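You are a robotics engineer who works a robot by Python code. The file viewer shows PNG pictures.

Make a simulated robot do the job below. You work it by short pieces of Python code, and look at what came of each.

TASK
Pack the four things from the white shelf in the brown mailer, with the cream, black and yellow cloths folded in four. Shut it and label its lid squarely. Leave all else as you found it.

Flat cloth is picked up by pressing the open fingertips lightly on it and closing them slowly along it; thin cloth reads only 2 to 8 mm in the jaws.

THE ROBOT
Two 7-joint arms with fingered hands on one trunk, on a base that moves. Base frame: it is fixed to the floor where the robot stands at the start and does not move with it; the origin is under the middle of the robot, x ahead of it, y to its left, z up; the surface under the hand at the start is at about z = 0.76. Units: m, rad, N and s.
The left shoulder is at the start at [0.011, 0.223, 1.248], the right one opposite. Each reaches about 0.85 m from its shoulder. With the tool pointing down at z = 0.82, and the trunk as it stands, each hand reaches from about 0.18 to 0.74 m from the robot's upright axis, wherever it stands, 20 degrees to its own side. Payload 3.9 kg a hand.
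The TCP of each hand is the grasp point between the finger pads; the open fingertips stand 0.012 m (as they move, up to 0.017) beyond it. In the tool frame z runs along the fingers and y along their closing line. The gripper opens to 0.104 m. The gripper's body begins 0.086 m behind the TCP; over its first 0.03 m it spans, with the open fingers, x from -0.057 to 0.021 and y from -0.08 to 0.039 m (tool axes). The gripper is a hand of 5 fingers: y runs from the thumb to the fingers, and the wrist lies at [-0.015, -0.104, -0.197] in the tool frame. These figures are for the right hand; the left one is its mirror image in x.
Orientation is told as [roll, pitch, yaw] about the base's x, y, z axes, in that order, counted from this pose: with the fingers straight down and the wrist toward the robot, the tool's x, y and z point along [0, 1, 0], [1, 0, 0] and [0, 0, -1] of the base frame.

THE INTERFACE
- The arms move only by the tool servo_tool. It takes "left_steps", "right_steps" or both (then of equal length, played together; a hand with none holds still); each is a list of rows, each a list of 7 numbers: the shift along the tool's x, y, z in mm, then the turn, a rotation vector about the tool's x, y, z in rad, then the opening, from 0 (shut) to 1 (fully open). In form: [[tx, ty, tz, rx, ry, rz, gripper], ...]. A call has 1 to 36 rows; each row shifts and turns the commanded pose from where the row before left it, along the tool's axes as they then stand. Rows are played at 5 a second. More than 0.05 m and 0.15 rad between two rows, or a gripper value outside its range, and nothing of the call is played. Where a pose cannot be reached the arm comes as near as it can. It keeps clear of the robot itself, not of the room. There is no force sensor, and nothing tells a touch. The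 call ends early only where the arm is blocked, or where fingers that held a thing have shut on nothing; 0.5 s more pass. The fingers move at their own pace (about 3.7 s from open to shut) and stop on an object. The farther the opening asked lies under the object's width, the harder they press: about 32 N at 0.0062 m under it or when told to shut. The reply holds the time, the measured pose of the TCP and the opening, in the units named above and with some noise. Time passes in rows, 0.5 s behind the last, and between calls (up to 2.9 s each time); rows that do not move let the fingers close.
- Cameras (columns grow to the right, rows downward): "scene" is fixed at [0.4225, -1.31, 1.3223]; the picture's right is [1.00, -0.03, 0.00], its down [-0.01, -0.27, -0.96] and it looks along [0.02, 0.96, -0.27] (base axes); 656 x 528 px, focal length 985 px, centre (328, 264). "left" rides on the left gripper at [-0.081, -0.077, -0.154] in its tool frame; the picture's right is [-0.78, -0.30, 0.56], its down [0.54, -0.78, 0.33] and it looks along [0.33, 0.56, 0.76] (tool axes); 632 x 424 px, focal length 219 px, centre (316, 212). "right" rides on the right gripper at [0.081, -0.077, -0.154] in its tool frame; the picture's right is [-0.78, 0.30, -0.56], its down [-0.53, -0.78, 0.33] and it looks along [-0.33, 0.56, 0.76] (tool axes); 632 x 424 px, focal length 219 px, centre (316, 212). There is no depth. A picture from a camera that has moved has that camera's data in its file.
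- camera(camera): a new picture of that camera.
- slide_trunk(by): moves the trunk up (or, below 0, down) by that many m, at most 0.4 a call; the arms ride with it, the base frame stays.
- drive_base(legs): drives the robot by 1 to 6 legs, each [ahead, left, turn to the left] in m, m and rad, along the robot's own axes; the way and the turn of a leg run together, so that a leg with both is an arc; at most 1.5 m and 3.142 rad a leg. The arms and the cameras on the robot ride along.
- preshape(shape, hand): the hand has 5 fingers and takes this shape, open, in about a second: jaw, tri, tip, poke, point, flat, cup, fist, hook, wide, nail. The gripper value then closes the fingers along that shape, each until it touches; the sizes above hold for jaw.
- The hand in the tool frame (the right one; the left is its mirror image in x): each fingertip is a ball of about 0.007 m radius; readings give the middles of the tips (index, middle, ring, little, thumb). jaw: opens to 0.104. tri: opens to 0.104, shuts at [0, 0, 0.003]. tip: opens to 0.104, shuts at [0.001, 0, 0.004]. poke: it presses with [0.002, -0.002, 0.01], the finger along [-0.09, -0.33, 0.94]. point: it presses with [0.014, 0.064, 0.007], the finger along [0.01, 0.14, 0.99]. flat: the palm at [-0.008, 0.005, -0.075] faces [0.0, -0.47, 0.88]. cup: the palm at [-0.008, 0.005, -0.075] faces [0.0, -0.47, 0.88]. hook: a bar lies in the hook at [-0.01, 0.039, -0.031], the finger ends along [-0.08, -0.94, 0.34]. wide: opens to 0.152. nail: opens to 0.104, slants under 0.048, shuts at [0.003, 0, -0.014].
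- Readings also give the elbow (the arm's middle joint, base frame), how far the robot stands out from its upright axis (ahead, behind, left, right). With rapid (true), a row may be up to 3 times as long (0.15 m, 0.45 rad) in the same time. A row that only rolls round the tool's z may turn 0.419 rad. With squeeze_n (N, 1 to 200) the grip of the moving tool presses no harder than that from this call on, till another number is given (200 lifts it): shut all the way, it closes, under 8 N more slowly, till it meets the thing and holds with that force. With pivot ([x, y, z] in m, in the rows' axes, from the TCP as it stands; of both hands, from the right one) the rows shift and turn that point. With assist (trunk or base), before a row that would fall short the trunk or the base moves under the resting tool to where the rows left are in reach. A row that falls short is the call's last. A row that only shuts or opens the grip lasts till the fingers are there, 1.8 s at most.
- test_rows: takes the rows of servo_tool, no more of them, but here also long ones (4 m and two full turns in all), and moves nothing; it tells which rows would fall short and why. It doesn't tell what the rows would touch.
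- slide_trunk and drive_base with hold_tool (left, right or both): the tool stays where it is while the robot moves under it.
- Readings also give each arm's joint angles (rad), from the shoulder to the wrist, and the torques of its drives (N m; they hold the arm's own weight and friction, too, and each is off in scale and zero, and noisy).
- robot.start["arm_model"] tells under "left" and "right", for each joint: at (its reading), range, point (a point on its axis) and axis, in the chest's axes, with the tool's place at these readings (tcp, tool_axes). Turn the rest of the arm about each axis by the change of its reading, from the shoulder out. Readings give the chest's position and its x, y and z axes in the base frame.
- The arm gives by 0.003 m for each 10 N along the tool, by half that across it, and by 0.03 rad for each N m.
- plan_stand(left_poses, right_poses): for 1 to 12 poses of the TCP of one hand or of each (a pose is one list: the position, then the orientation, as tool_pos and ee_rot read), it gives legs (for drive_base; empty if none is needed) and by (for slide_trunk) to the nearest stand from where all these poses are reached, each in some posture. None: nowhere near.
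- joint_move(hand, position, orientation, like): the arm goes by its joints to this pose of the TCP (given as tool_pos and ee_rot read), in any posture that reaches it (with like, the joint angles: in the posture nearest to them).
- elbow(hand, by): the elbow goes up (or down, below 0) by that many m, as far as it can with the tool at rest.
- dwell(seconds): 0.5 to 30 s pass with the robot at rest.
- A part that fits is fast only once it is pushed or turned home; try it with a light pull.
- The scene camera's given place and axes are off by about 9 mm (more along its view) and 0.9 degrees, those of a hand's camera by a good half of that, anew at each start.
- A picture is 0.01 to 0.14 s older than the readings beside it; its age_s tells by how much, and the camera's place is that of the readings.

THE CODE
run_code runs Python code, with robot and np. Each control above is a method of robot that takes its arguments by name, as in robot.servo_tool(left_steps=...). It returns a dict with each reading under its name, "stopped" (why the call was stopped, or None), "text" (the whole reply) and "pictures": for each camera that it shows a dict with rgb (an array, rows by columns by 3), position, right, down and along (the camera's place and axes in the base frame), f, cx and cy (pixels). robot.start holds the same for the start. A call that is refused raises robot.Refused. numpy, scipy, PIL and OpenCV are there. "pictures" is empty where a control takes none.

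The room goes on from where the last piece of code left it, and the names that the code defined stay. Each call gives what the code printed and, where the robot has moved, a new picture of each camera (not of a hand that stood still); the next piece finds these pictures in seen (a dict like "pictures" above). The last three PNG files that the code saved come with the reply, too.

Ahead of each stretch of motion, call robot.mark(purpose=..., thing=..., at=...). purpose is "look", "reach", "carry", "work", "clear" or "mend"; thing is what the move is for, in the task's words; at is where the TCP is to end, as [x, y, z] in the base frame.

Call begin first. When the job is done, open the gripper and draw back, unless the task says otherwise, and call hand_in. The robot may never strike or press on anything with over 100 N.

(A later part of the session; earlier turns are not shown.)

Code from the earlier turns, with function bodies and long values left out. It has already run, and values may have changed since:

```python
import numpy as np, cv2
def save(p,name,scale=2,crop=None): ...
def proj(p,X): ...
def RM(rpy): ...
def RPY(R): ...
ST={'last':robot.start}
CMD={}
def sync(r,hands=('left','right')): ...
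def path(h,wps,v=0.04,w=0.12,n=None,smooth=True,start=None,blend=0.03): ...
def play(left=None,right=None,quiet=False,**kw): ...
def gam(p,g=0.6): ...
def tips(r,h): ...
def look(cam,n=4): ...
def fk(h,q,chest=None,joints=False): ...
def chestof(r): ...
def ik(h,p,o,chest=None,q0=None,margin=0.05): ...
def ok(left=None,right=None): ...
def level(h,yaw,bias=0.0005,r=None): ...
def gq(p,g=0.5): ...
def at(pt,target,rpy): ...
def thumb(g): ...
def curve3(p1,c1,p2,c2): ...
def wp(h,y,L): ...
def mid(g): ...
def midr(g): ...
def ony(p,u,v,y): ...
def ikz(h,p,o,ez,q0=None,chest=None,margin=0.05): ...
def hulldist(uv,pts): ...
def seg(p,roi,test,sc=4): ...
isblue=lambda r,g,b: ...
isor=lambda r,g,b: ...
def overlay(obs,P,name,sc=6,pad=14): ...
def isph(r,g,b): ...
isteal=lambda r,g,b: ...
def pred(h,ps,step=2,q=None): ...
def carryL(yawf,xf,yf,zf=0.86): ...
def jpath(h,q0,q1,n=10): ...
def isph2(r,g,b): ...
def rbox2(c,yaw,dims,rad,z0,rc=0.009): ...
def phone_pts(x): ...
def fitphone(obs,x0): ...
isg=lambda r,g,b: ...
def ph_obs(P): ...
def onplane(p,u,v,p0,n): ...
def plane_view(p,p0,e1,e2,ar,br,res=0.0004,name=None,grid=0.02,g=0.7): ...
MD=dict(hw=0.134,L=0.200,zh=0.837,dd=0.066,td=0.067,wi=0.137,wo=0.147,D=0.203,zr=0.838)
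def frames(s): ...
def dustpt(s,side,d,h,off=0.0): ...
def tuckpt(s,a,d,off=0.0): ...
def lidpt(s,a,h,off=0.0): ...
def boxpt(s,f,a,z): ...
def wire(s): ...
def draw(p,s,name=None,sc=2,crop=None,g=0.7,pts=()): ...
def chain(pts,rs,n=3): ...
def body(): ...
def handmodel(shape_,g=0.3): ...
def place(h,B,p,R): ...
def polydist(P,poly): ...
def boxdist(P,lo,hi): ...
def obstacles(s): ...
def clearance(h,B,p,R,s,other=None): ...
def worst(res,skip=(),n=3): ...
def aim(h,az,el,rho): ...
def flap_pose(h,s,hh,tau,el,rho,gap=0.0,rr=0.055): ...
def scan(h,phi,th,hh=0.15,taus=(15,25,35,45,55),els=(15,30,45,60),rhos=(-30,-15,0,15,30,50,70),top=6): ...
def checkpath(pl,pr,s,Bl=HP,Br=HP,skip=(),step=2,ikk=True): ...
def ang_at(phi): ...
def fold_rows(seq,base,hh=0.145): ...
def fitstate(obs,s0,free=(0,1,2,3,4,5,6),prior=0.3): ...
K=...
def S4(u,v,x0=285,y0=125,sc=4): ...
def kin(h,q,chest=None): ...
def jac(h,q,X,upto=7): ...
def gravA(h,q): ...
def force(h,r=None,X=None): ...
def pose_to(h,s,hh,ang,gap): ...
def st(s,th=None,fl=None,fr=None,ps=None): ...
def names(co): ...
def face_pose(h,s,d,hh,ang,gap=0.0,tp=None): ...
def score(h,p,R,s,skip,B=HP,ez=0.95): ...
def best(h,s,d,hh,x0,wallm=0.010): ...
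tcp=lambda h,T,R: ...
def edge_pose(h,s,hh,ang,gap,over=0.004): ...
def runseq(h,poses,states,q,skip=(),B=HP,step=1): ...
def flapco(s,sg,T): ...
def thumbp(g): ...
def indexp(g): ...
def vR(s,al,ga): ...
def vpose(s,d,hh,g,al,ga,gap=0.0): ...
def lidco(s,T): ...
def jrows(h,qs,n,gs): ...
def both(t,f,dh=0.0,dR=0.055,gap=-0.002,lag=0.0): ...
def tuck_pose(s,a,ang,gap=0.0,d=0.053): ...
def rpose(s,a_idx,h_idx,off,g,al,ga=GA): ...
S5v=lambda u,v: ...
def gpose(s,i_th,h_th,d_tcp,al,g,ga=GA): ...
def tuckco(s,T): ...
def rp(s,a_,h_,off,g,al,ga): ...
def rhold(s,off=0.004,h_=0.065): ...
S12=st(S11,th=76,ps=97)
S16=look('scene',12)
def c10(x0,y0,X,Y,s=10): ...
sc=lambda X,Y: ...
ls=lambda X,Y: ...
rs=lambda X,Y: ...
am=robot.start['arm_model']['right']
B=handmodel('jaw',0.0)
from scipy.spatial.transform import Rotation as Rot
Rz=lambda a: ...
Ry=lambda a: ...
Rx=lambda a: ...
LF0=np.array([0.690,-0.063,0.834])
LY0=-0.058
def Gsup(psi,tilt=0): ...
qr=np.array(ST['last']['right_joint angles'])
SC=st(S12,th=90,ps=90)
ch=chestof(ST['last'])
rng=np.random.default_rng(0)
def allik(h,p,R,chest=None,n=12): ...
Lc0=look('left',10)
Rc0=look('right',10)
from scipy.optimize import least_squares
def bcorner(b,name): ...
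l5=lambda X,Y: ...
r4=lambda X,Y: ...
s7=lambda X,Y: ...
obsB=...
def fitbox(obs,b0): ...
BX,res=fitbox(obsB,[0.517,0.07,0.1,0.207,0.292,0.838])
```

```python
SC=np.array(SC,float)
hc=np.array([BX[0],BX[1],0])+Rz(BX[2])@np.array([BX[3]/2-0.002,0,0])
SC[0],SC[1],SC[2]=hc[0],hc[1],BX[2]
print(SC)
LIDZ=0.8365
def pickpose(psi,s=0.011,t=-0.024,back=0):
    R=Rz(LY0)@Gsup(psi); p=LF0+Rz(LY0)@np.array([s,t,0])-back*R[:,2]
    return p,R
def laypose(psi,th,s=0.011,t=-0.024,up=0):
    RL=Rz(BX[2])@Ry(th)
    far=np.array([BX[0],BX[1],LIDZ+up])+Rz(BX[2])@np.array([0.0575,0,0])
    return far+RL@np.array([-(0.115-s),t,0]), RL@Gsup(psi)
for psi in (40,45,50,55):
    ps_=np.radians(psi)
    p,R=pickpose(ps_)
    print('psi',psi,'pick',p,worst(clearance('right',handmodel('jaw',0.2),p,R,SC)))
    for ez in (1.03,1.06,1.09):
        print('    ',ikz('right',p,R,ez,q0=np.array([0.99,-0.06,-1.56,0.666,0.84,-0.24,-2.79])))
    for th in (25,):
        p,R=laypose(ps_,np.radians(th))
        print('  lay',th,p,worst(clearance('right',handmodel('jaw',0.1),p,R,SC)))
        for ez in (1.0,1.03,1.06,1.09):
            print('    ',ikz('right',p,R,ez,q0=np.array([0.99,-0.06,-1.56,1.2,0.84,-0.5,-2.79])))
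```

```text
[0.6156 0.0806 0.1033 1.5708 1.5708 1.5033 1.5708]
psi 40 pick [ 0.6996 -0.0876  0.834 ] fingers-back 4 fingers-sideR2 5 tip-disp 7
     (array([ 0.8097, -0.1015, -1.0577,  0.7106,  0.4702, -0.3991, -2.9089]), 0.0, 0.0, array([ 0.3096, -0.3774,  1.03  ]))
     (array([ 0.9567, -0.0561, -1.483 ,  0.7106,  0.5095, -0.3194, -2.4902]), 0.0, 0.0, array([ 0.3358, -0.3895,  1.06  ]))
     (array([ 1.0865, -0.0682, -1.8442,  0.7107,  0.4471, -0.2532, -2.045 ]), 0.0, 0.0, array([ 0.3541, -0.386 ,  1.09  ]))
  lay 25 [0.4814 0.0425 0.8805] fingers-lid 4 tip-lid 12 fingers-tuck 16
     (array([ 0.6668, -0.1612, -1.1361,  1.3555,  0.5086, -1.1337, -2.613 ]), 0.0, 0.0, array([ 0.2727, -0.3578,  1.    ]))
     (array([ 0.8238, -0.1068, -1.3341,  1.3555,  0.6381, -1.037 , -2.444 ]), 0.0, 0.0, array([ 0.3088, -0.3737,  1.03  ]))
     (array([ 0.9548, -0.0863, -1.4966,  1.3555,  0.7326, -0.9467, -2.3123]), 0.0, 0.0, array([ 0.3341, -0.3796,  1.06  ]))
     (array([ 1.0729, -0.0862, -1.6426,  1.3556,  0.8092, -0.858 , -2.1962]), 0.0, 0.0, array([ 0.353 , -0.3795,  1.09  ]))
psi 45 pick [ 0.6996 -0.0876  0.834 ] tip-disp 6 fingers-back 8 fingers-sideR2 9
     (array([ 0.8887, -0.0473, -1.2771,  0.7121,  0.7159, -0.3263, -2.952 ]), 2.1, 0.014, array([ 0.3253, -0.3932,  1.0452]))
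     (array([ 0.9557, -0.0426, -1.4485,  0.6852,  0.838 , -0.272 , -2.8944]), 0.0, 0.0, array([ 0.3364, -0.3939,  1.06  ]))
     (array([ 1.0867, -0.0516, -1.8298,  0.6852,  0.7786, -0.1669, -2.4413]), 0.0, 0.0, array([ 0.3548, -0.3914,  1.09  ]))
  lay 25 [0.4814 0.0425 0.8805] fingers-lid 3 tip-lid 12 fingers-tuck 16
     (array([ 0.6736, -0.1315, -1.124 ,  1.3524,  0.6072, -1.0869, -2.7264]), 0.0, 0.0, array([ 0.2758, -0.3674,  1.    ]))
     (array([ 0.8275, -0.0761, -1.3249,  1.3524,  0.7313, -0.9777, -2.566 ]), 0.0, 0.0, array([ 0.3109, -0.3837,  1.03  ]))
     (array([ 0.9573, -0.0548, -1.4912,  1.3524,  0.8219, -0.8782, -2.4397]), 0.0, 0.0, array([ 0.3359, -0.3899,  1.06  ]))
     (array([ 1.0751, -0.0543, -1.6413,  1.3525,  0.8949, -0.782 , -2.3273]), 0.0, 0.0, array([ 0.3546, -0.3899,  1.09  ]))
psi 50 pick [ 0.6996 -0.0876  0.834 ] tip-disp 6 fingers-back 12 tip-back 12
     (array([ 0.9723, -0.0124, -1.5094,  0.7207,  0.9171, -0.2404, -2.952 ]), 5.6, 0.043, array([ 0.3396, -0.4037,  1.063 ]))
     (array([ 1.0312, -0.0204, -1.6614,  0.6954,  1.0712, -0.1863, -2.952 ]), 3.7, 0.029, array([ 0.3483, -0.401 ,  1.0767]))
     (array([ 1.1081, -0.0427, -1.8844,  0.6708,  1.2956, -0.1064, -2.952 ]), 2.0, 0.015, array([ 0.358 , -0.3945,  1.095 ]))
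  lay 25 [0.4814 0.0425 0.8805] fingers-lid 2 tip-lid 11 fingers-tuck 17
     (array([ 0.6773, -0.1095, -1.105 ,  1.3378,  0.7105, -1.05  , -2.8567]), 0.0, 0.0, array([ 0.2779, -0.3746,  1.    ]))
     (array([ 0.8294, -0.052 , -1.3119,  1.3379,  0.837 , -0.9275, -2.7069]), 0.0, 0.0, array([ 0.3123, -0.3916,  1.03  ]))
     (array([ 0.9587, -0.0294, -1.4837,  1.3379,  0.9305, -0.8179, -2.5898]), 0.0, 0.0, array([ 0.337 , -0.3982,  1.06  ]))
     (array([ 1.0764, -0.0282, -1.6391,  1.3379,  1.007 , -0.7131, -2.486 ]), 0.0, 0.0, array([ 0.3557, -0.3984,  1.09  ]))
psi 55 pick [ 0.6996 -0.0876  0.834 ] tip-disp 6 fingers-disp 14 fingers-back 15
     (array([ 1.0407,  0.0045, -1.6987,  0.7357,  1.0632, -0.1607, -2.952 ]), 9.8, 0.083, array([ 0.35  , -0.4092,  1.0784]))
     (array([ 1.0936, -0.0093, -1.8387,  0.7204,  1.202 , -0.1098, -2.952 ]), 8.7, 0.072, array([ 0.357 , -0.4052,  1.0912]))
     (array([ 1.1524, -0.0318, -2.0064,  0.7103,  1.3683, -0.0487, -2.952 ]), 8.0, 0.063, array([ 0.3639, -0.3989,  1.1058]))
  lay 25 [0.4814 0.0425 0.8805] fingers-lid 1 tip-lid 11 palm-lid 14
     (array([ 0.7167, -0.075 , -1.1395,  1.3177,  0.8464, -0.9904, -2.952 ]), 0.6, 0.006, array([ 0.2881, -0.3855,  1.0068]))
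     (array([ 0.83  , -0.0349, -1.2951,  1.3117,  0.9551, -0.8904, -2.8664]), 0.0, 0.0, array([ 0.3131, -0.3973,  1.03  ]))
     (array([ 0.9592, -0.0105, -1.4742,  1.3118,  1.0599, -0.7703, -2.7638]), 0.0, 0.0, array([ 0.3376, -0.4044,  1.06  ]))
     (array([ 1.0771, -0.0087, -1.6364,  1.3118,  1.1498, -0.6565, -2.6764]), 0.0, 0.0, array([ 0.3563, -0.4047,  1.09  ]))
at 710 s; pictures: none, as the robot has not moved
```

```python
from scipy.spatial.transform import Slerp
PSI=np.radians(43)
pg,Rg=pickpose(PSI,t=-0.024)
Rcur=CMD['right']['R'].copy(); pcur=CMD['right']['p'].copy()
print(np.degrees(np.linalg.norm(Rot.from_matrix(Rcur.T@Rg).as_rotvec())),Rot.from_matrix(Rcur.T@Rg).as_rotvec())
sl=Slerp([0,1],Rot.from_matrix([Rcur,Rg])); Rm=lambda f:sl([f])[0].as_matrix()
ppre=pg+np.array([-0.040,-0.050,0.0])
PR=path('right',[(pcur+[0,-0.012,0.045],Rm(0.05),0.7),(np.array([0.60,-0.16,0.885]),Rm(0.5),0.45),(np.array([0.645,-0.16,0.848]),Rm(0.9),0.3),(ppre,Rg,0.25)],v=0.035,w=0.135)
print(len(PR),PR[0])
def sweep(h,ps,shp,q=None,step=1,quiet=False):
    q=np.array(ST['last'][h+'_joint angles']) if q is None else q
    for i,x in enumerate(ps):
        p,R,g=(x['p'],x['R'],x['g']) if isinstance(x,dict) else x
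        q,ep,er,el=ik(h,p,R,q0=q)
        if not quiet and (i%step==0 or i==len(ps)-1):
            Bm=handmodel(shp,g) if shp=='jaw' else BPOINT
            print(i,np.round(p,3),np.round(q,2),ep,np.round(el,3),worst(clearance(h,Bm,p,R,SC)))
    return q
BPOINT=checkpath.__defaults__[0]
qe=sweep('right',PR,'jaw',step=2)
TIPL=np.array([-0.0138,0.0642,-0.0003])
RLh=RM([0,-0.25,-0.55])
tipH=np.array([0.555,0.115,0.915])
PL=path('left',[(tipH-RLh@TIPL,RLh,1.0)],n=len(PR))
sweep('left',PL,'point',step=4)
print(ok(left=PL,right=PR))
```

```text
167.26675374860062 [ 0.7103 -1.3966 -2.4632]
24 (array([ 0.5544, -0.0732,  0.8452]), array([[-0.9496,  0.2705,  0.1583],
       [ 0.3134,  0.8138,  0.4894],
       [ 0.0035,  0.5143, -0.8576]]), 0.733633882846763)
0 [ 0.554 -0.073  0.845] [ 0.71  0.16 -1.02  1.14  1.62 -0.54 -1.07] 0.0 [ 0.289 -0.462  1.005] tip-lid 18 tip-dR 26 thumbtip-sideR2 27
2 [ 0.559 -0.088  0.876] [ 0.79  0.23 -1.07  1.27  1.51 -0.58 -1.04] 0.0 [ 0.304 -0.485  1.025] tip-lid 44 tip-dR 47 thumbtip-sideR2 47
4 [ 0.568 -0.104  0.878] [ 0.84  0.26 -1.12  1.29  1.47 -0.63 -1.19] 0.0 [ 0.314 -0.493  1.038] tip-lid 39 tip-dR 40 tip-sideR 41
6 [ 0.577 -0.12   0.88 ] [ 0.88  0.29 -1.16  1.32  1.41 -0.66 -1.33] 0.0 [ 0.321 -0.502  1.05 ] tip-sideR2 37 tip-sideR 40 tip-lid 40
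8 [ 0.586 -0.135  0.882] [ 0.92  0.32 -1.22  1.35  1.34 -0.68 -1.47] 0.0 [ 0.327 -0.512  1.061] tip-sideR2 43 tip-sideR 48 fingers-sideR2 48
10 [ 0.595 -0.151  0.884] [ 0.96  0.35 -1.27  1.39  1.26 -0.69 -1.6 ] 0.0 [ 0.33  -0.522  1.071] fingers-sideR2 56 tip-sideR2 56 fingers-sideR 62
12 [ 0.604 -0.16   0.881] [ 0.99  0.36 -1.34  1.41  1.16 -0.67 -1.73] 0.0 [ 0.333 -0.526  1.078] fingers-sideR2 62 tip-sideR2 62 fingers-sideR 68
14 [ 0.614 -0.16   0.873] [ 1.    0.35 -1.41  1.4   1.03 -0.64 -1.85] 0.0 [ 0.336 -0.522  1.08 ] fingers-sideR2 55 tip-sideR2 55 fingers-sideR 61
16 [ 0.625 -0.16   0.865] [ 1.01  0.34 -1.47  1.37  0.89 -0.59 -1.95] 0.0 [ 0.338 -0.518  1.081] fingers-sideR2 47 tip-sideR2 47 fingers-sideR 53
18 [ 0.635 -0.16   0.857] [ 1.01  0.32 -1.54  1.33  0.73 -0.53 -2.05] 0.0 [ 0.339 -0.513  1.079] fingers-sideR2 46 tip-sideR2 46 fingers-table 49
20 [ 0.645 -0.158  0.848] [ 1.    0.3  -1.58  1.27  0.56 -0.47 -2.13] 0.0 [ 0.338 -0.505  1.075] fingers-table 35 tip-table 47 palm-table 48
22 [ 0.657 -0.142  0.837] [ 0.98  0.23 -1.6   1.14  0.38 -0.39 -2.21] 0.0 [ 0.337 -0.483  1.065] fingers-table 23 palm-table 32 tip-table 37
23 [ 0.66  -0.138  0.834] [ 0.97  0.21 -1.61  1.1   0.33 -0.37 -2.23] 0.0 [ 0.337 -0.476  1.063] fingers-table 20 palm-table 28 tip-table 32
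0 [0.387 0.095 0.861] [-0.52  0.82  0.12  2.2   0.75 -0.73  0.08] 0.0 [-0.029  0.256  1.044] tip-lid 27 tip-tuck 37 tip-front 39
4 [0.408 0.106 0.868] [-0.44  0.9   0.09  2.13  0.85 -0.7   0.03] 0.0 [-0.006  0.273  1.055] tip-lid 35 thumb-lid 54 index-lid 55
8 [0.43  0.118 0.874] [-0.36  0.97  0.04  2.06  0.97 -0.67 -0.05] 0.0 [0.017 0.286 1.066] tip-lid 42 thumb-lid 61 index-lid 63
12 [0.452 0.129 0.881] [-0.26  1.02 -0.01  1.98  1.11 -0.65 -0.16] 0.0 [0.038 0.295 1.075] tip-lid 49 thumb-lid 68 index-lid 70
16 [0.474 0.141 0.888] [-0.15  1.04 -0.07  1.89  1.24 -0.67 -0.3 ] 0.0 [0.058 0.298 1.079] tip-lid 56 wrist-wall 63 thumb-lid 74
20 [0.497 0.153 0.895] [-0.03  1.03 -0.11  1.79  1.36 -0.71 -0.44] 0.0 [0.078 0.297 1.076] wrist-wall 46 tip-lid 63 thumb-lid 81
23 [0.509 0.159 0.899] [ 0.04  1.02 -0.14  1.73  1.41 -0.75 -0.52] 0.0 [0.089 0.294 1.074] wrist-wall 37 tip-lid 67 thumb-lid 85
True
at 710 s; pictures: scene
```

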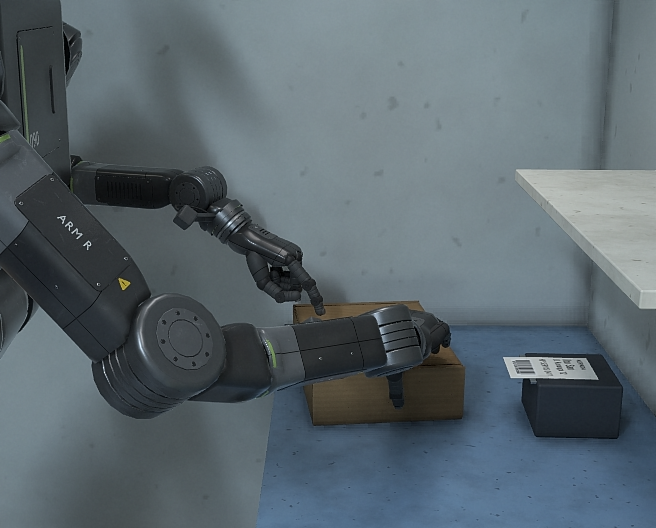

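```python
def spheres(h,Bm,p,R):
    out=[]
    for k,v in Bm.items():
        c=v[:,:3]*([1,1,1] if h=='left' else [-1,1,1])
        out+= [(k,p+R@ci,ri) for ci,ri in zip(c,v[:,3])]
    return out
def hh(Bl,pl,Rl,Br,pr,Rr):
    a=spheres('left',Bl,pl,Rl); b=spheres('right',Br,pr,Rr)
    A=np.array([x[1] for x in a]);ra=np.array([x[2] for x in a]);Bq=np.array([x[1] for x in b]);rb=np.array([x[2] for x in b])
    d=np.linalg.norm(A[:,None]-Bq[None],axis=2)-ra[:,None]-rb[None]
    i,j=np.unravel_index(d.argmin(),d.shape); return round(d.min()*1000),a[i][0],b[j][0]
pl_,Rl_=laypose(PSI,np.radians(25))
ql=np.array(ST['last']['left_joint angles'])
RB=Rz(BX[2]); CB=np.array([BX[0],BX[1],LIDZ])
pin=CB+RB@np.array([0.045,0.0,0.0075])
for az in (-0.2,-0.35,-0.5):
  for pit in (-0.1,-0.3):
    for roll in (0,-0.2):
        Rq=RM([roll,pit,az]); pq=pin-Rq@TIPL
        q,ep,er,el=ikz('left',pq,Rq,0.99,q0=ql)
        print(az,pit,roll,np.round(q,2),ep,np.round(el,3),hh(BPOINT,pq,Rq,handmodel('jaw',0.15),pl_,Rl_),worst(clearance('left',BPOINT,pq,Rq,SC),skip=('tip',)))
```

```text
-0.2 -0.1 0 [ 0.03  0.68 -0.16  1.87  0.59 -0.99  0.13] 0.0 [0.091 0.219 0.99 ] (24, 'thumb', 'thumbtip') tip-lid -3 index-lid 18 thumb-lid 20
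-0.2 -0.1 -0.2 [ 0.03  0.67 -0.08  1.77  0.89 -0.96 -0.02] 0.0 [0.091 0.219 0.99 ] (34, 'thumb', 'thumbtip') tip-lid -3 index-lid 18 thumb-lid 20
-0.2 -0.3 0 [-0.1   0.68 -0.15  1.86  0.53 -0.66  0.14] 0.0 [0.057 0.22  0.99 ] (18, 'thumb', 'tip') tip-lid -4 thumb-lid 12 curled-lid 14
-0.2 -0.3 -0.2 [-0.09  0.68 -0.08  1.74  0.98 -0.64 -0.16] 0.0 [0.061 0.221 0.99 ] (29, 'thumb', 'tip') tip-lid -4 curled-lid 9 thumb-lid 12
-0.35 -0.1 0 [ 0.05  0.67 -0.1   1.8   0.79 -0.99 -0.16] 0.0 [0.097 0.218 0.99 ] (34, 'thumb', 'thumbtip') tip-lid -3 index-lid 18 thumb-lid 20
-0.35 -0.1 -0.2 [ 0.09  0.66 -0.05  1.67  1.06 -1.03 -0.29] 0.0 [0.106 0.217 0.99 ] (41, 'thumb', 'thumbtip') tip-lid -3 index-lid 18 thumb-lid 20
-0.35 -0.3 0 [-0.07  0.68 -0.09  1.77  0.88 -0.67 -0.27] 0.0 [0.064 0.221 0.99 ] (32, 'thumb', 'tip') tip-lid -4 thumb-lid 12 curled-lid 14
-0.35 -0.3 -0.2 [-0.02  0.67 -0.04  1.64  1.26 -0.75 -0.51] 0.0 [0.077 0.22  0.99 ] (43, 'thumb', 'tip') tip-lid -4 curled-lid 9 thumb-lid 12
-0.5 -0.1 0 [ 0.1   0.66 -0.07  1.7   0.96 -1.04 -0.43] 0.0 [0.109 0.216 0.99 ] (42, 'thumb', 'thumbtip') tip-lid -3 index-lid 18 thumb-lid 20
-0.5 -0.1 -0.2 [ 0.17  0.64 -0.02  1.55  1.17 -1.14 -0.53] 0.0 [0.127 0.211 0.99 ] (49, 'thumb', 'thumbtip') tip-lid -3 index-lid 18 thumb-lid 20
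-0.5 -0.3 0 [-0.02  0.67 -0.05  1.67  1.16 -0.75 -0.62] 0.0 [0.079 0.22  0.99 ] (42, 'index', 'thumbtip') tip-lid -4 thumb-lid 12 curled-lid 14
-0.5 -0.3 -0.2 [ 0.07  0.66 -0.03  1.51  1.42 -0.9  -0.76] 0.0 [0.101 0.218 0.99 ] (51, 'thumb', 'tip') tip-lid -4 curled-lid 9 thumb-lid 12
at 710 s; pictures: none, as the robot has not moved
```

```python
RLh=RM([-0.05,-0.12,-0.27])
tipH=CB+RB@np.array([0.045,0.05,0.085])
pLh=tipH-RLh@TIPL
qLh,ep,er,el=ikz('left',pLh,RLh,1.0,q0=ql); print(pLh,qLh,ep,el)
for f in np.linspace(0,1,9):
    q=ql+(qLh-ql)*f; P,R=fk('left',q); e=fk('left',q,joints=True)
    print(round(f,2),np.round(P+R@TIPL,3),np.round(ik('left',P,R,q0=q)[3],3),worst(clearance('left',BPOINT,P,R,SC)),hh(BPOINT,P,R,handmodel('jaw',0.75),pcur,Rcur))
Ppin=path('left',[(pin-RLh@TIPL,RLh,1.0)],n=6,start=dict(p=pLh,R=RLh,g=1.0))
sweep('left',Ppin,'point',q=qLh);
```

```text
[0.4975 0.1548 0.9128] [ 0.0448  0.705   0.1316  1.8929  0.9114 -1.188  -0.1467] 0.0 [0.0943 0.2308 1.    ]
0.0 [0.441 0.061 0.875] [-0.031  0.255  1.043] tip-lid 27 tip-tuck 36 tip-front 38 (138, 'tip', 'fingers')
0.12 [0.458 0.074 0.876] [-0.017  0.252  1.034] tip-lid 28 thumb-lid 48 tip-tuck 48 (134, 'tip', 'fingers')
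0.25 [0.474 0.085 0.878] [-0.003  0.249  1.026] tip-lid 31 thumb-lid 51 index-lid 52 (132, 'tip', 'tip')
0.38 [0.489 0.095 0.882] [0.012 0.246 1.019] tip-lid 34 thumb-lid 55 index-lid 56 (132, 'tip', 'tip')
0.5 [0.504 0.104 0.887] [0.027 0.243 1.013] tip-lid 40 index-lid 61 thumb-lid 61 (133, 'tip', 'tip')
0.62 [0.518 0.111 0.894] [0.043 0.24  1.008] tip-lid 46 index-lid 68 thumb-lid 68 (136, 'tip', 'tip')
0.75 [0.531 0.117 0.902] [0.06  0.237 1.004] tip-lid 54 index-lid 76 thumb-lid 76 (140, 'tip', 'fingers')
0.88 [0.543 0.122 0.911] [0.077 0.234 1.001] tip-lid 63 wrist-wall 81 index-lid 85 (143, 'tip', 'fingers')
1.0 [0.555 0.125 0.922] [0.094 0.231 1.   ] tip-lid 74 wrist-wall 74 tip-back 94 (148, 'tip', 'fingers')
0 [0.498 0.15  0.905] [ 0.04  0.69  0.12  1.89  0.89 -1.17 -0.15] 0.0 [0.094 0.227 0.997] tip-lid 67 wrist-wall 79 index-lid 88
1 [0.499 0.141 0.891] [ 0.03  0.66  0.09  1.88  0.86 -1.15 -0.15] 0.0 [0.092 0.22  0.99 ] tip-lid 52 index-lid 74 thumb-lid 75
2 [0.5   0.13  0.874] [ 0.03  0.63  0.06  1.86  0.82 -1.11 -0.15] 0.0 [0.091 0.211 0.984] tip-lid 35 index-lid 57 thumb-lid 58
3 [0.501 0.119 0.857] [ 0.02  0.6   0.03  1.84  0.78 -1.08 -0.15] 0.0 [0.09  0.201 0.977] tip-lid 18 index-lid 40 thumb-lid 41
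4 [0.502 0.11  0.843] [ 0.02  0.57  0.01  1.82  0.75 -1.05 -0.16] 0.0 [0.089 0.193 0.971] tip-lid 4 index-lid 26 thumb-lid 27
5 [0.503 0.105 0.835] [ 0.02  0.55 -0.    1.81  0.73 -1.04 -0.16] 0.0 [0.089 0.189 0.969] tip-lid -3 index-lid 18 thumb-lid 19
at 710 s; pictures: none, as the robot has not moved
```

```python
robot.mark(purpose="reach",thing="mailer's lid",at=list(map(float,pLh)))
r=robot.joint_move(hand='left',position=list(map(float,pLh)),orientation=list(map(float,RPY(RLh))),like=list(map(float,qLh)))
ST['last']=r; sync(r,('left',)); print(r['stopped'],r['left_tool_pos'],r['left_elbow'])
print(CMD['left'],CMD['right']['p'],r['right_tool_pos'])
robot.mark(purpose="reach",thing="label",at=list(map(float,ppre)))
r=play(right=PR)
print(r['right_joint angles'],r['right_elbow'])
Sa=look('scene');La=look('left');Ra=look('right')
save(gam(Sa,0.8),'a.png',4,crop=(280,240,650,460))
save(gam(La,0.8),'b.png',2)
save(gam(Ra,0.8),'c.png',2)
```

```text
None [0.4977, 0.1541, 0.9119] [0.094, 0.232, 1.002]
{'p': array([0.4977, 0.1541, 0.9119]), 'R': array([[ 0.2729,  0.9569,  0.0992],
       [ 0.9608, -0.2659, -0.0784],
       [-0.0486,  0.1167, -0.992 ]]), 'g': 1.0} [ 0.5544 -0.0692  0.8304] [0.5551, -0.0696, 0.8302]
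t=717.3 stopped=None base=[0.0585, -0.2072, 0.013]
 right [0.659, -0.1379, 0.8346] [-0.733, 1.569, 3.1] w=0.0246 err(mm)=[-0.6 -0.3  0.6] elbow=[0.338, -0.479, 1.066]
[0.983, 0.215, -1.627, 1.117, 0.319, -0.375, -2.192] [0.338, -0.479, 1.066]
at 717 s; pictures: scene, right, left, a.png, b.png, c.png
```

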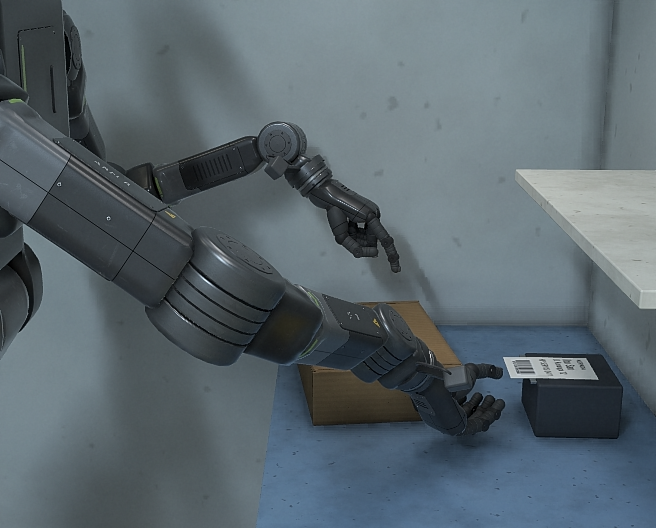

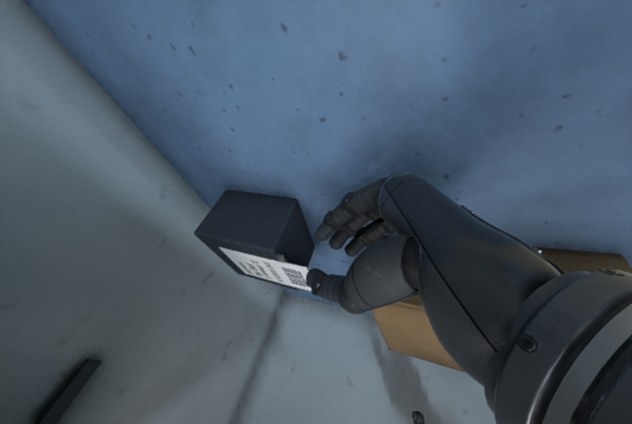

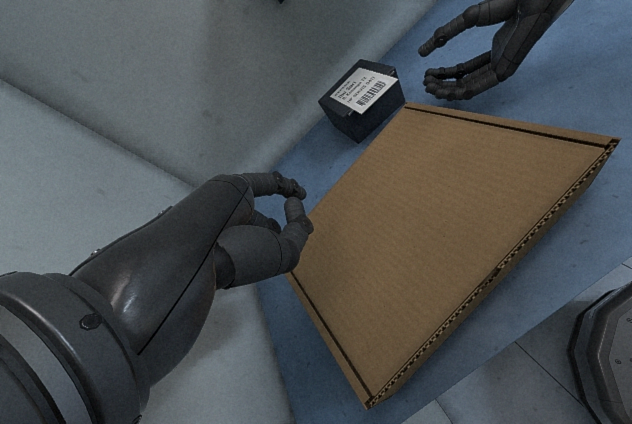

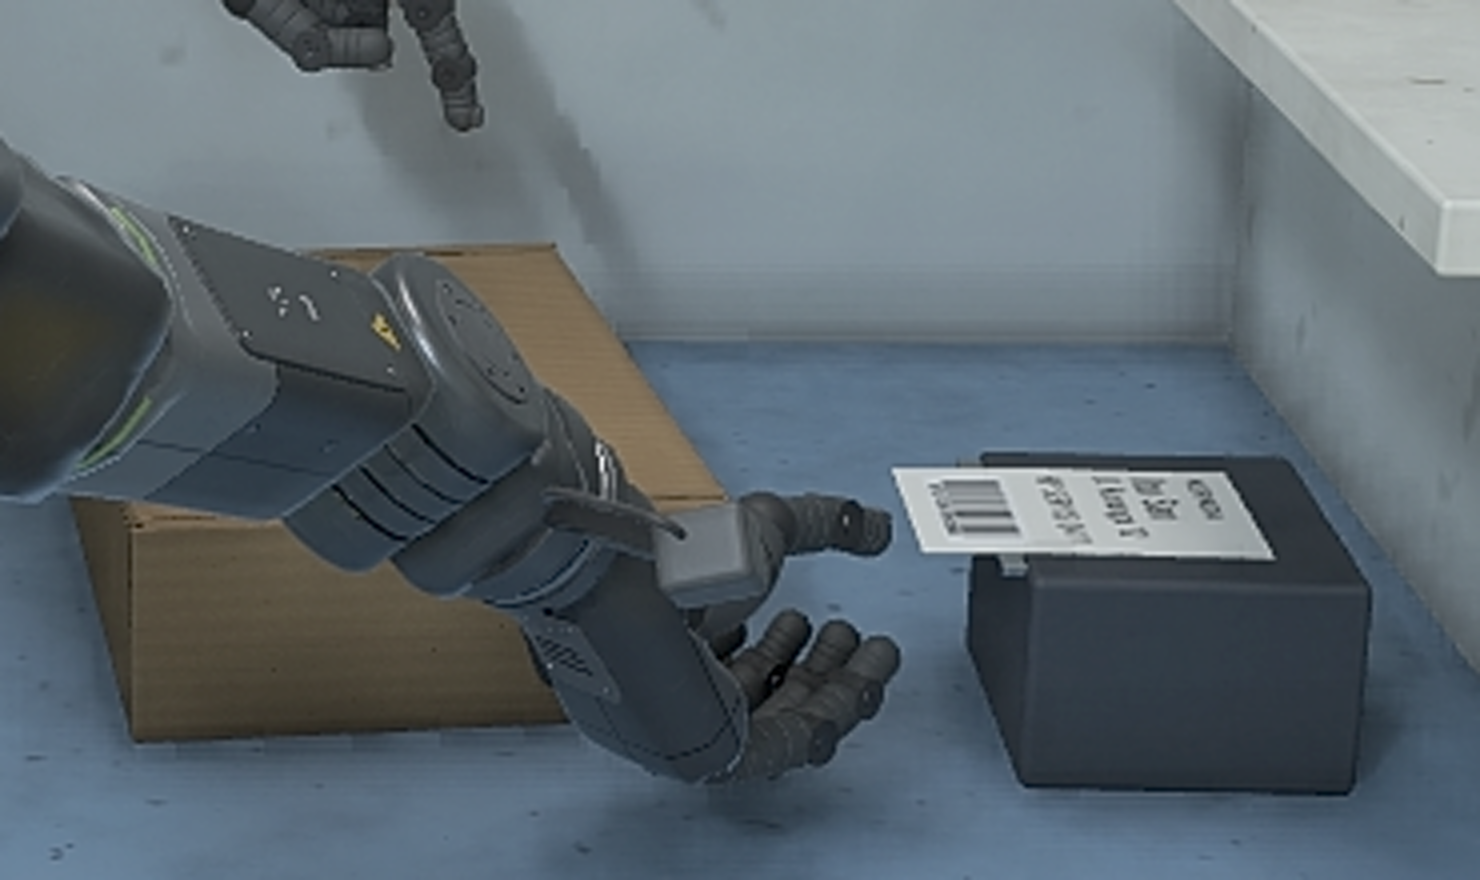

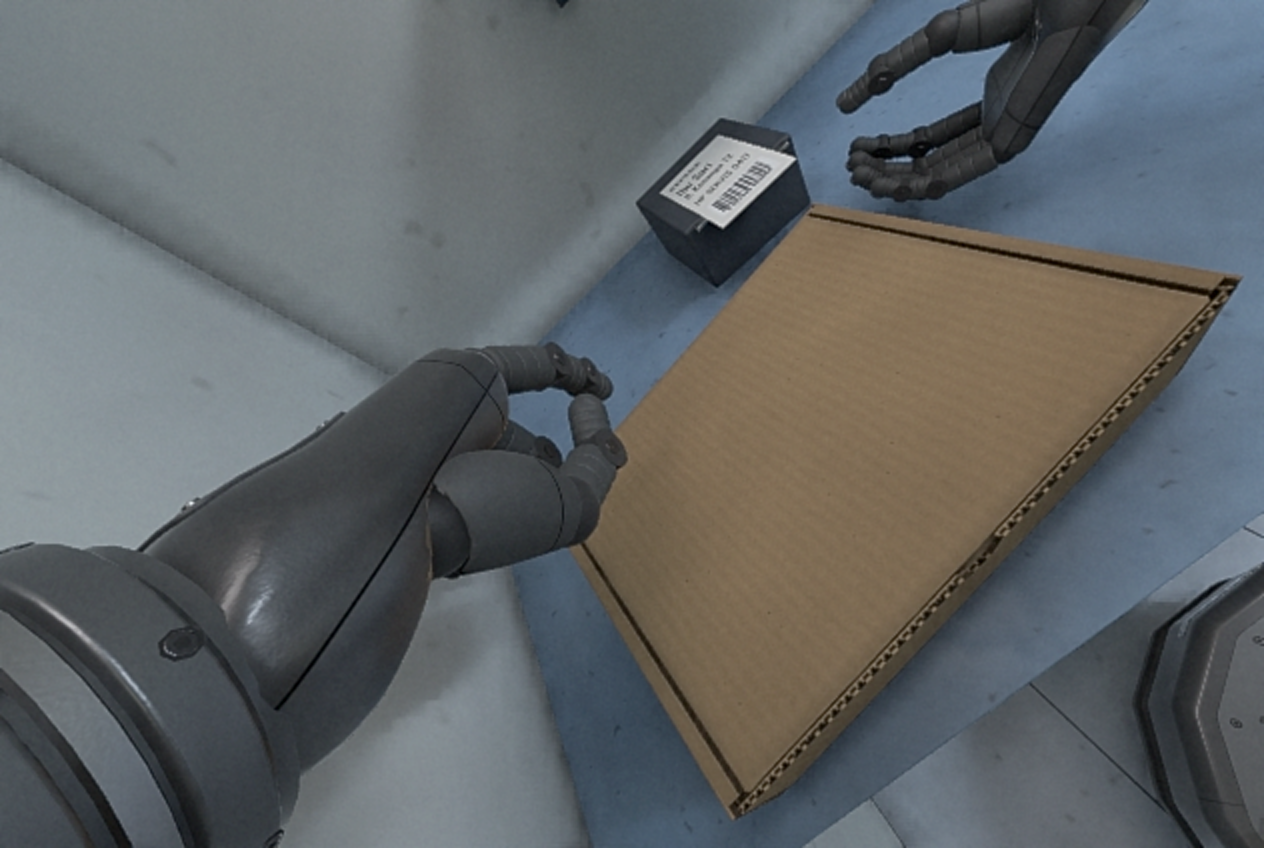

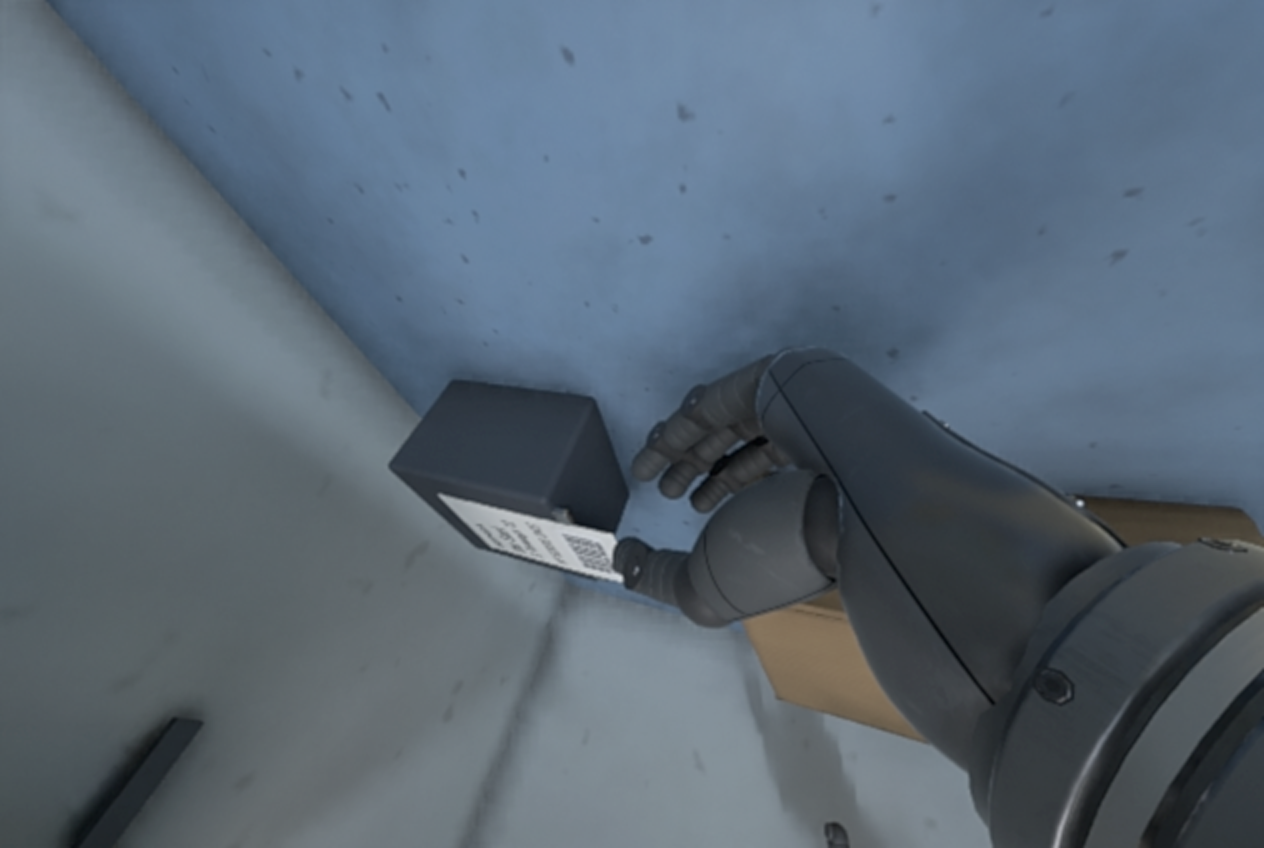

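```python
L1=look('left',8);R1=look('right',8)
import PIL.Image as Image, PIL.ImageDraw as ImageDraw
def overlay(p,pts,name,sc,crop,g=0.8,lines=()):
    im=Image.fromarray(np.clip(gam(p,g)['rgb'],0,255).astype(np.uint8)).crop(crop)
    im=im.resize((im.width*sc,im.height*sc),Image.BICUBIC); d=ImageDraw.Draw(im)
    T=lambda X:tuple((np.array(proj(p,X))-crop[:2])*sc)
    for X in pts:
        u,v=T(X); d.ellipse([u-3,v-3,u+3,v+3],outline=(255,0,0))
    for a,b in lines: d.line([T(a),T(b)],fill=(0,255,0))
    im.save(name)
def labc(F,RL): return [F+RL@np.array(v) for v in ([0,-0.038,0],[0,0.038,0],[0.115,0.038,0],[0.115,-0.038,0])]
pts=labc(LF0,Rz(LY0))+list(tips(ST['last'],'right'))+[bcorner(BX,n) for n in ('FRt','BRt','FLt','BLt')]
overlay(L1,pts,'a.png',8,(310,0,490,150))
overlay(R1,pts,'b.png',8,(190,180,370,320))
overlay(Sa,pts,'c.png',8,(440,330,630,450))
```

```text
at 717 s; pictures: a.png, b.png, c.png
```

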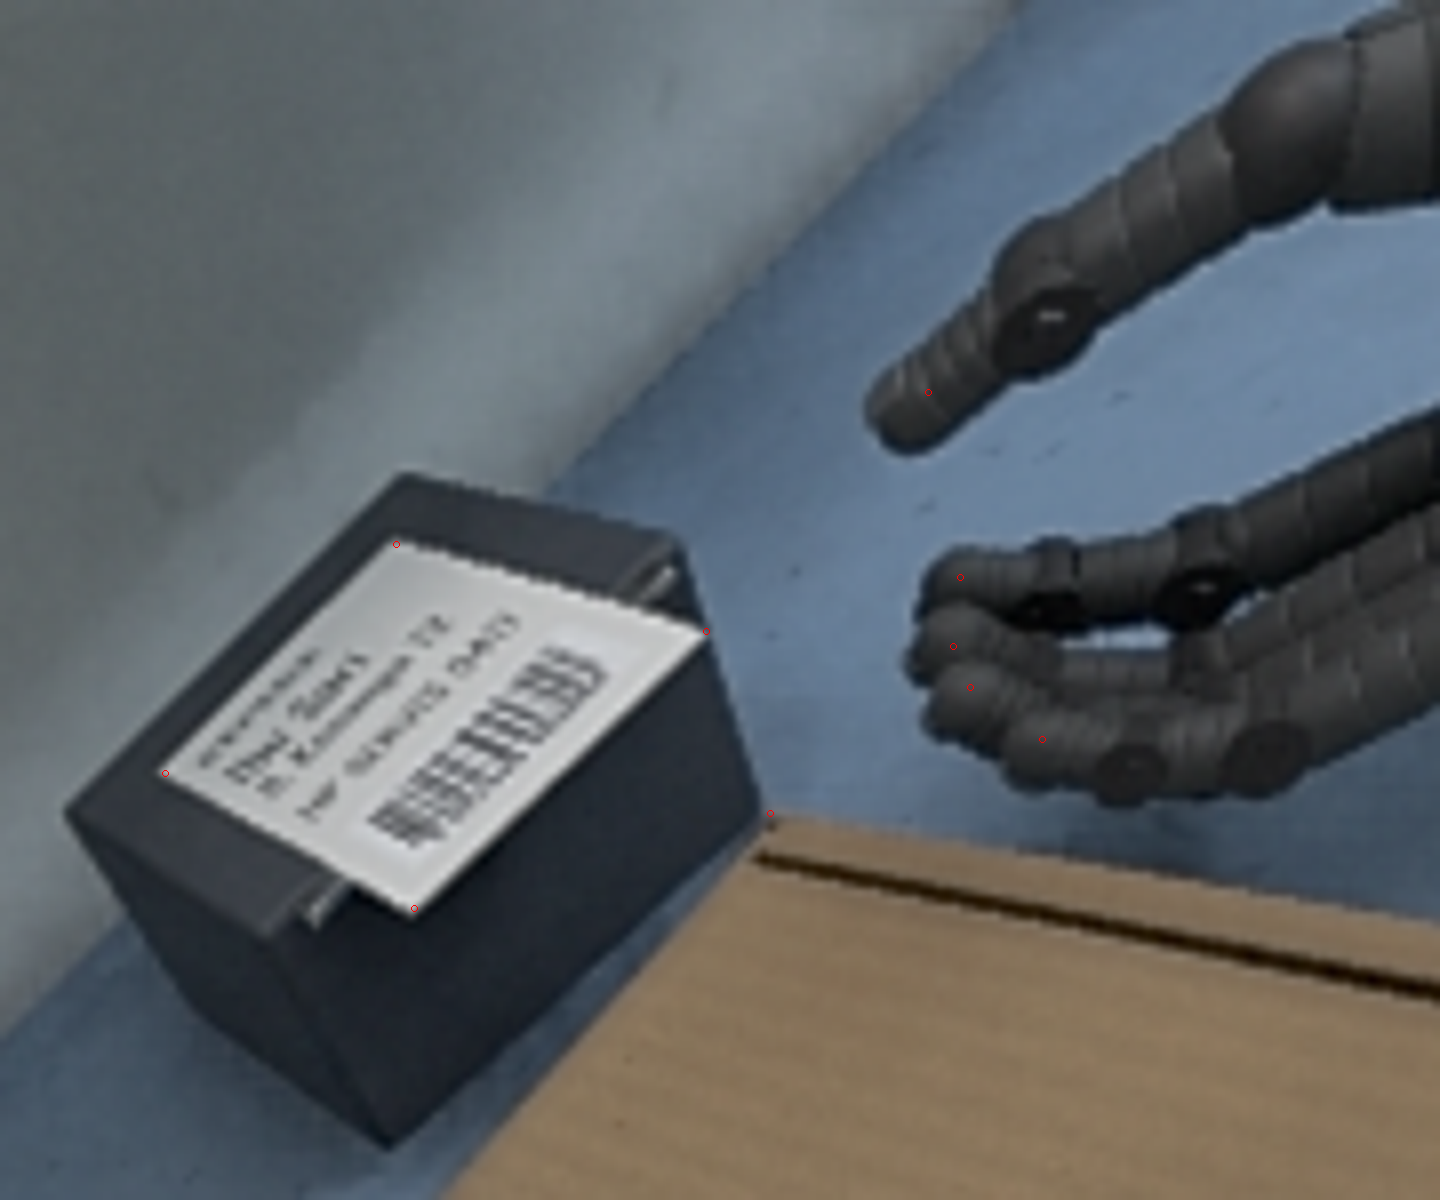

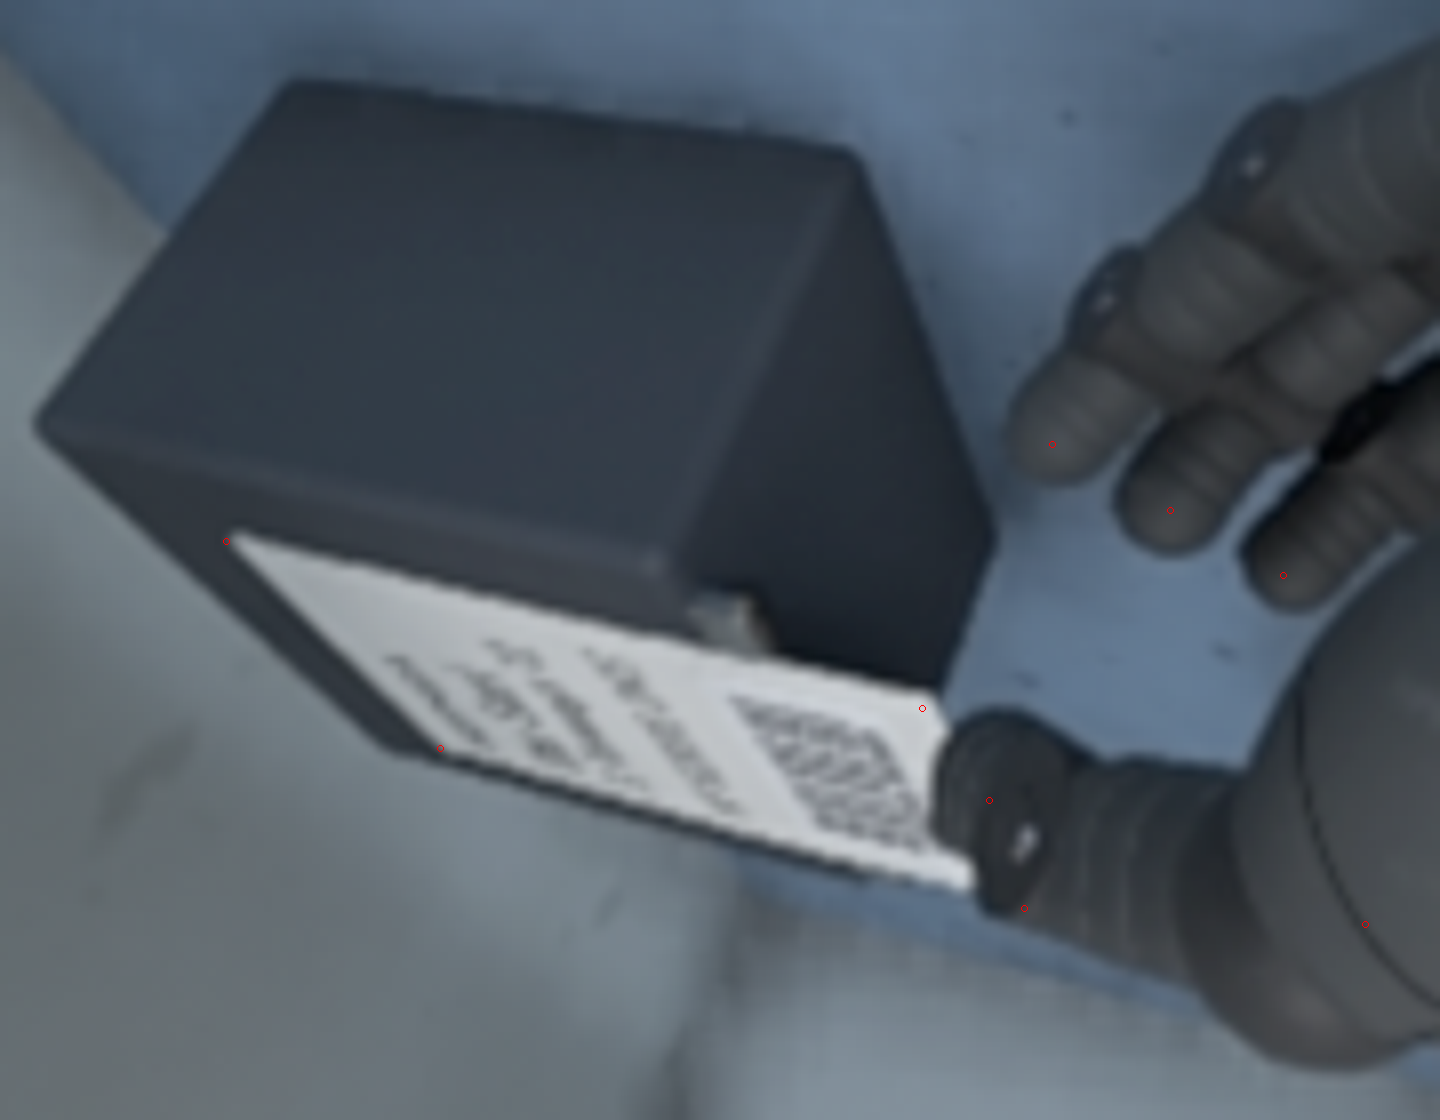

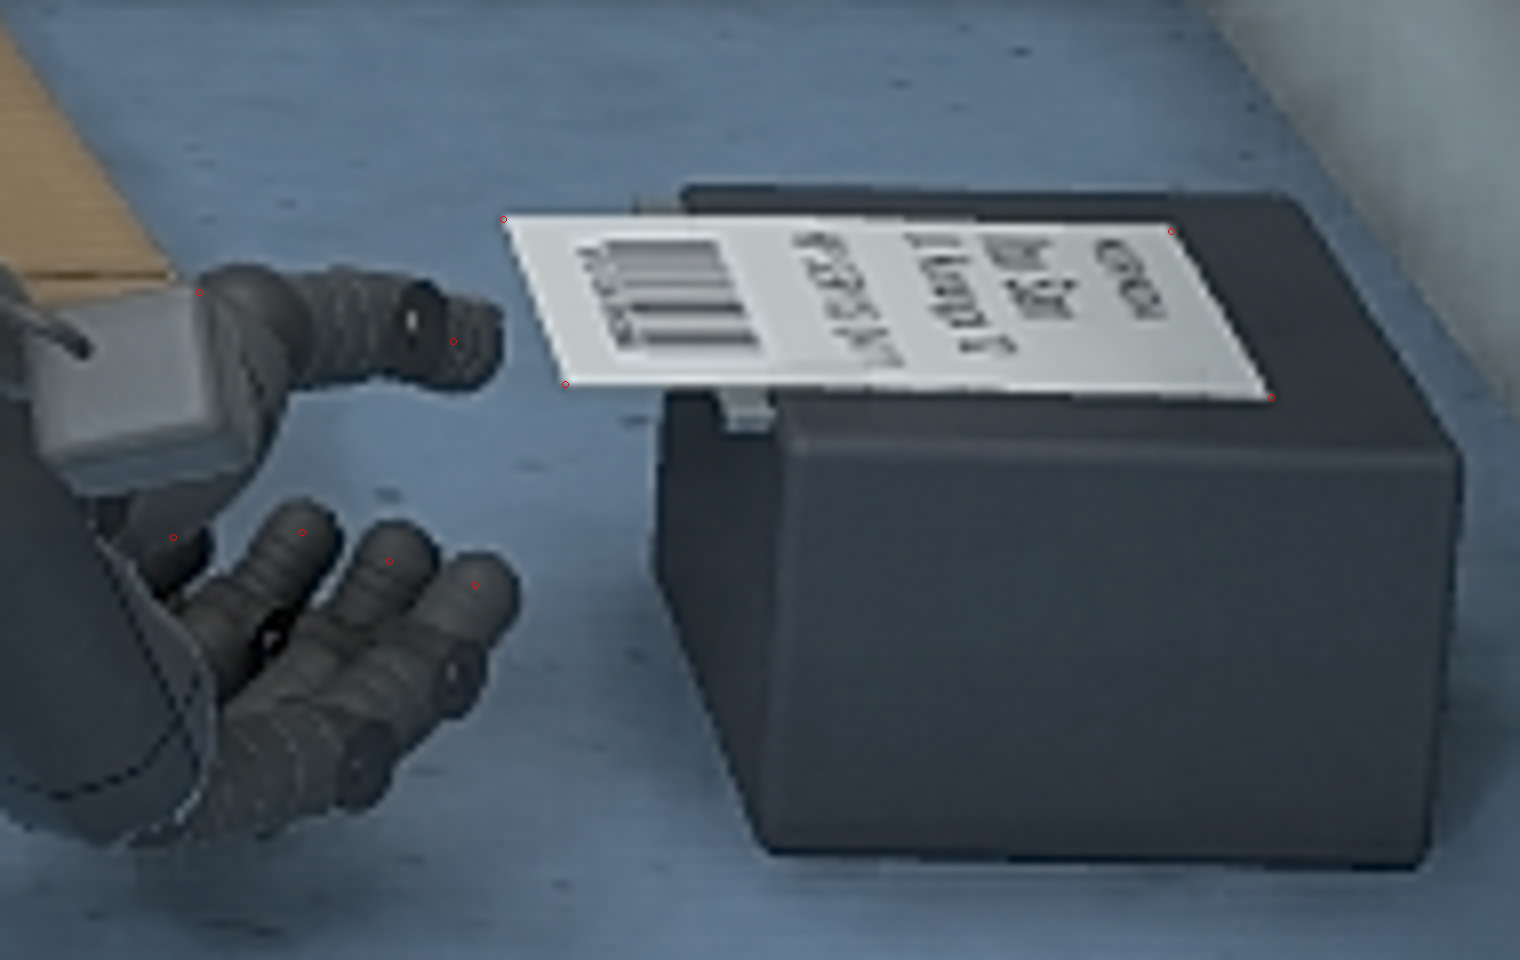

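```python
LF0=np.array([0.6895,-0.063,0.8335])
pg,Rg=pickpose(PSI,s=0.011,t=-0.024)
PR=path('right',[(pg,Rg,0.2)],n=6)
sweep('right',PR,'jaw')
robot.mark(purpose="reach",thing="label",at=list(map(float,pg)))
r=play(right=PR)
print(r['right_joint angles'],force('right')[0])
Sa=look('scene');La=look('left');Ra=look('right')
pts=labc(LF0,Rz(LY0))+list(tips(ST['last'],'right'))+[bcorner(BX,n) for n in ('FRt','BRt','FLt','BLt')]
overlay(La,pts,'a.png',8,(310,0,490,150))
overlay(Ra,pts,'b.png',8,(190,180,370,320))
overlay(Sa,pts,'c.png',8,(440,330,630,450))
print([np.round(Rz(LY0).T@(t-LF0),4) for t in tips(r,'right')])
```

```text
0 [ 0.663 -0.133  0.834] [ 0.99  0.19 -1.63  1.08  0.33 -0.36 -2.2 ] 0.0 [ 0.341 -0.47   1.067] fingers-table 20 palm-table 28 tip-table 32
1 [ 0.671 -0.123  0.834] [ 1.    0.15 -1.65  1.01  0.36 -0.34 -2.21] 0.0 [ 0.345 -0.456  1.07 ] fingers-table 20 tip-back 25 tip-sideR2 26
2 [ 0.679 -0.113  0.834] [ 1.02  0.09 -1.68  0.93  0.41 -0.31 -2.22] 0.0 [ 0.348 -0.439  1.074] tip-back 17 tip-sideR2 18 fingers-table 20
3 [ 0.688 -0.102  0.834] [ 1.04  0.04 -1.72  0.84  0.47 -0.27 -2.24] 0.0 [ 0.351 -0.42   1.079] tip-back 12 fingers-back 13 tip-sideR2 13
4 [ 0.695 -0.092  0.834] [ 1.06 -0.02 -1.76  0.76  0.55 -0.23 -2.26] 0.0 [ 0.353 -0.402  1.084] fingers-back 9 tip-back 9 fingers-sideR2 10
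5 [ 0.699 -0.088  0.834] [ 1.07 -0.05 -1.8   0.71  0.6  -0.21 -2.27] 0.0 [ 0.354 -0.392  1.087] fingers-back 6 tip-disp 7 fingers-sideR2 8
t=719.0 stopped=None base=[0.0585, -0.2072, 0.013]
 right [0.6985, -0.0883, 0.8337] [-1.302, 1.569, 2.531] w=0.0214 err(mm)=[-0.6 -0.7  0.2] elbow=[0.352, -0.396, 1.084]
[1.063, -0.038, -1.765, 0.723, 0.6, -0.223, -2.309] [-0.7 -1.3  3.8]
[array([ 0.0168, -0.0269, -0.0171]), array([ 0.0064, -0.0132, -0.0184]), array([-0.0089, -0.0051, -0.0184]), array([-0.0274, -0.0013, -0.0209]), array([ 0.0119, -0.0223,  0.019 ])]
at 719 s; pictures: scene, right, a.png, b.png, c.png
```

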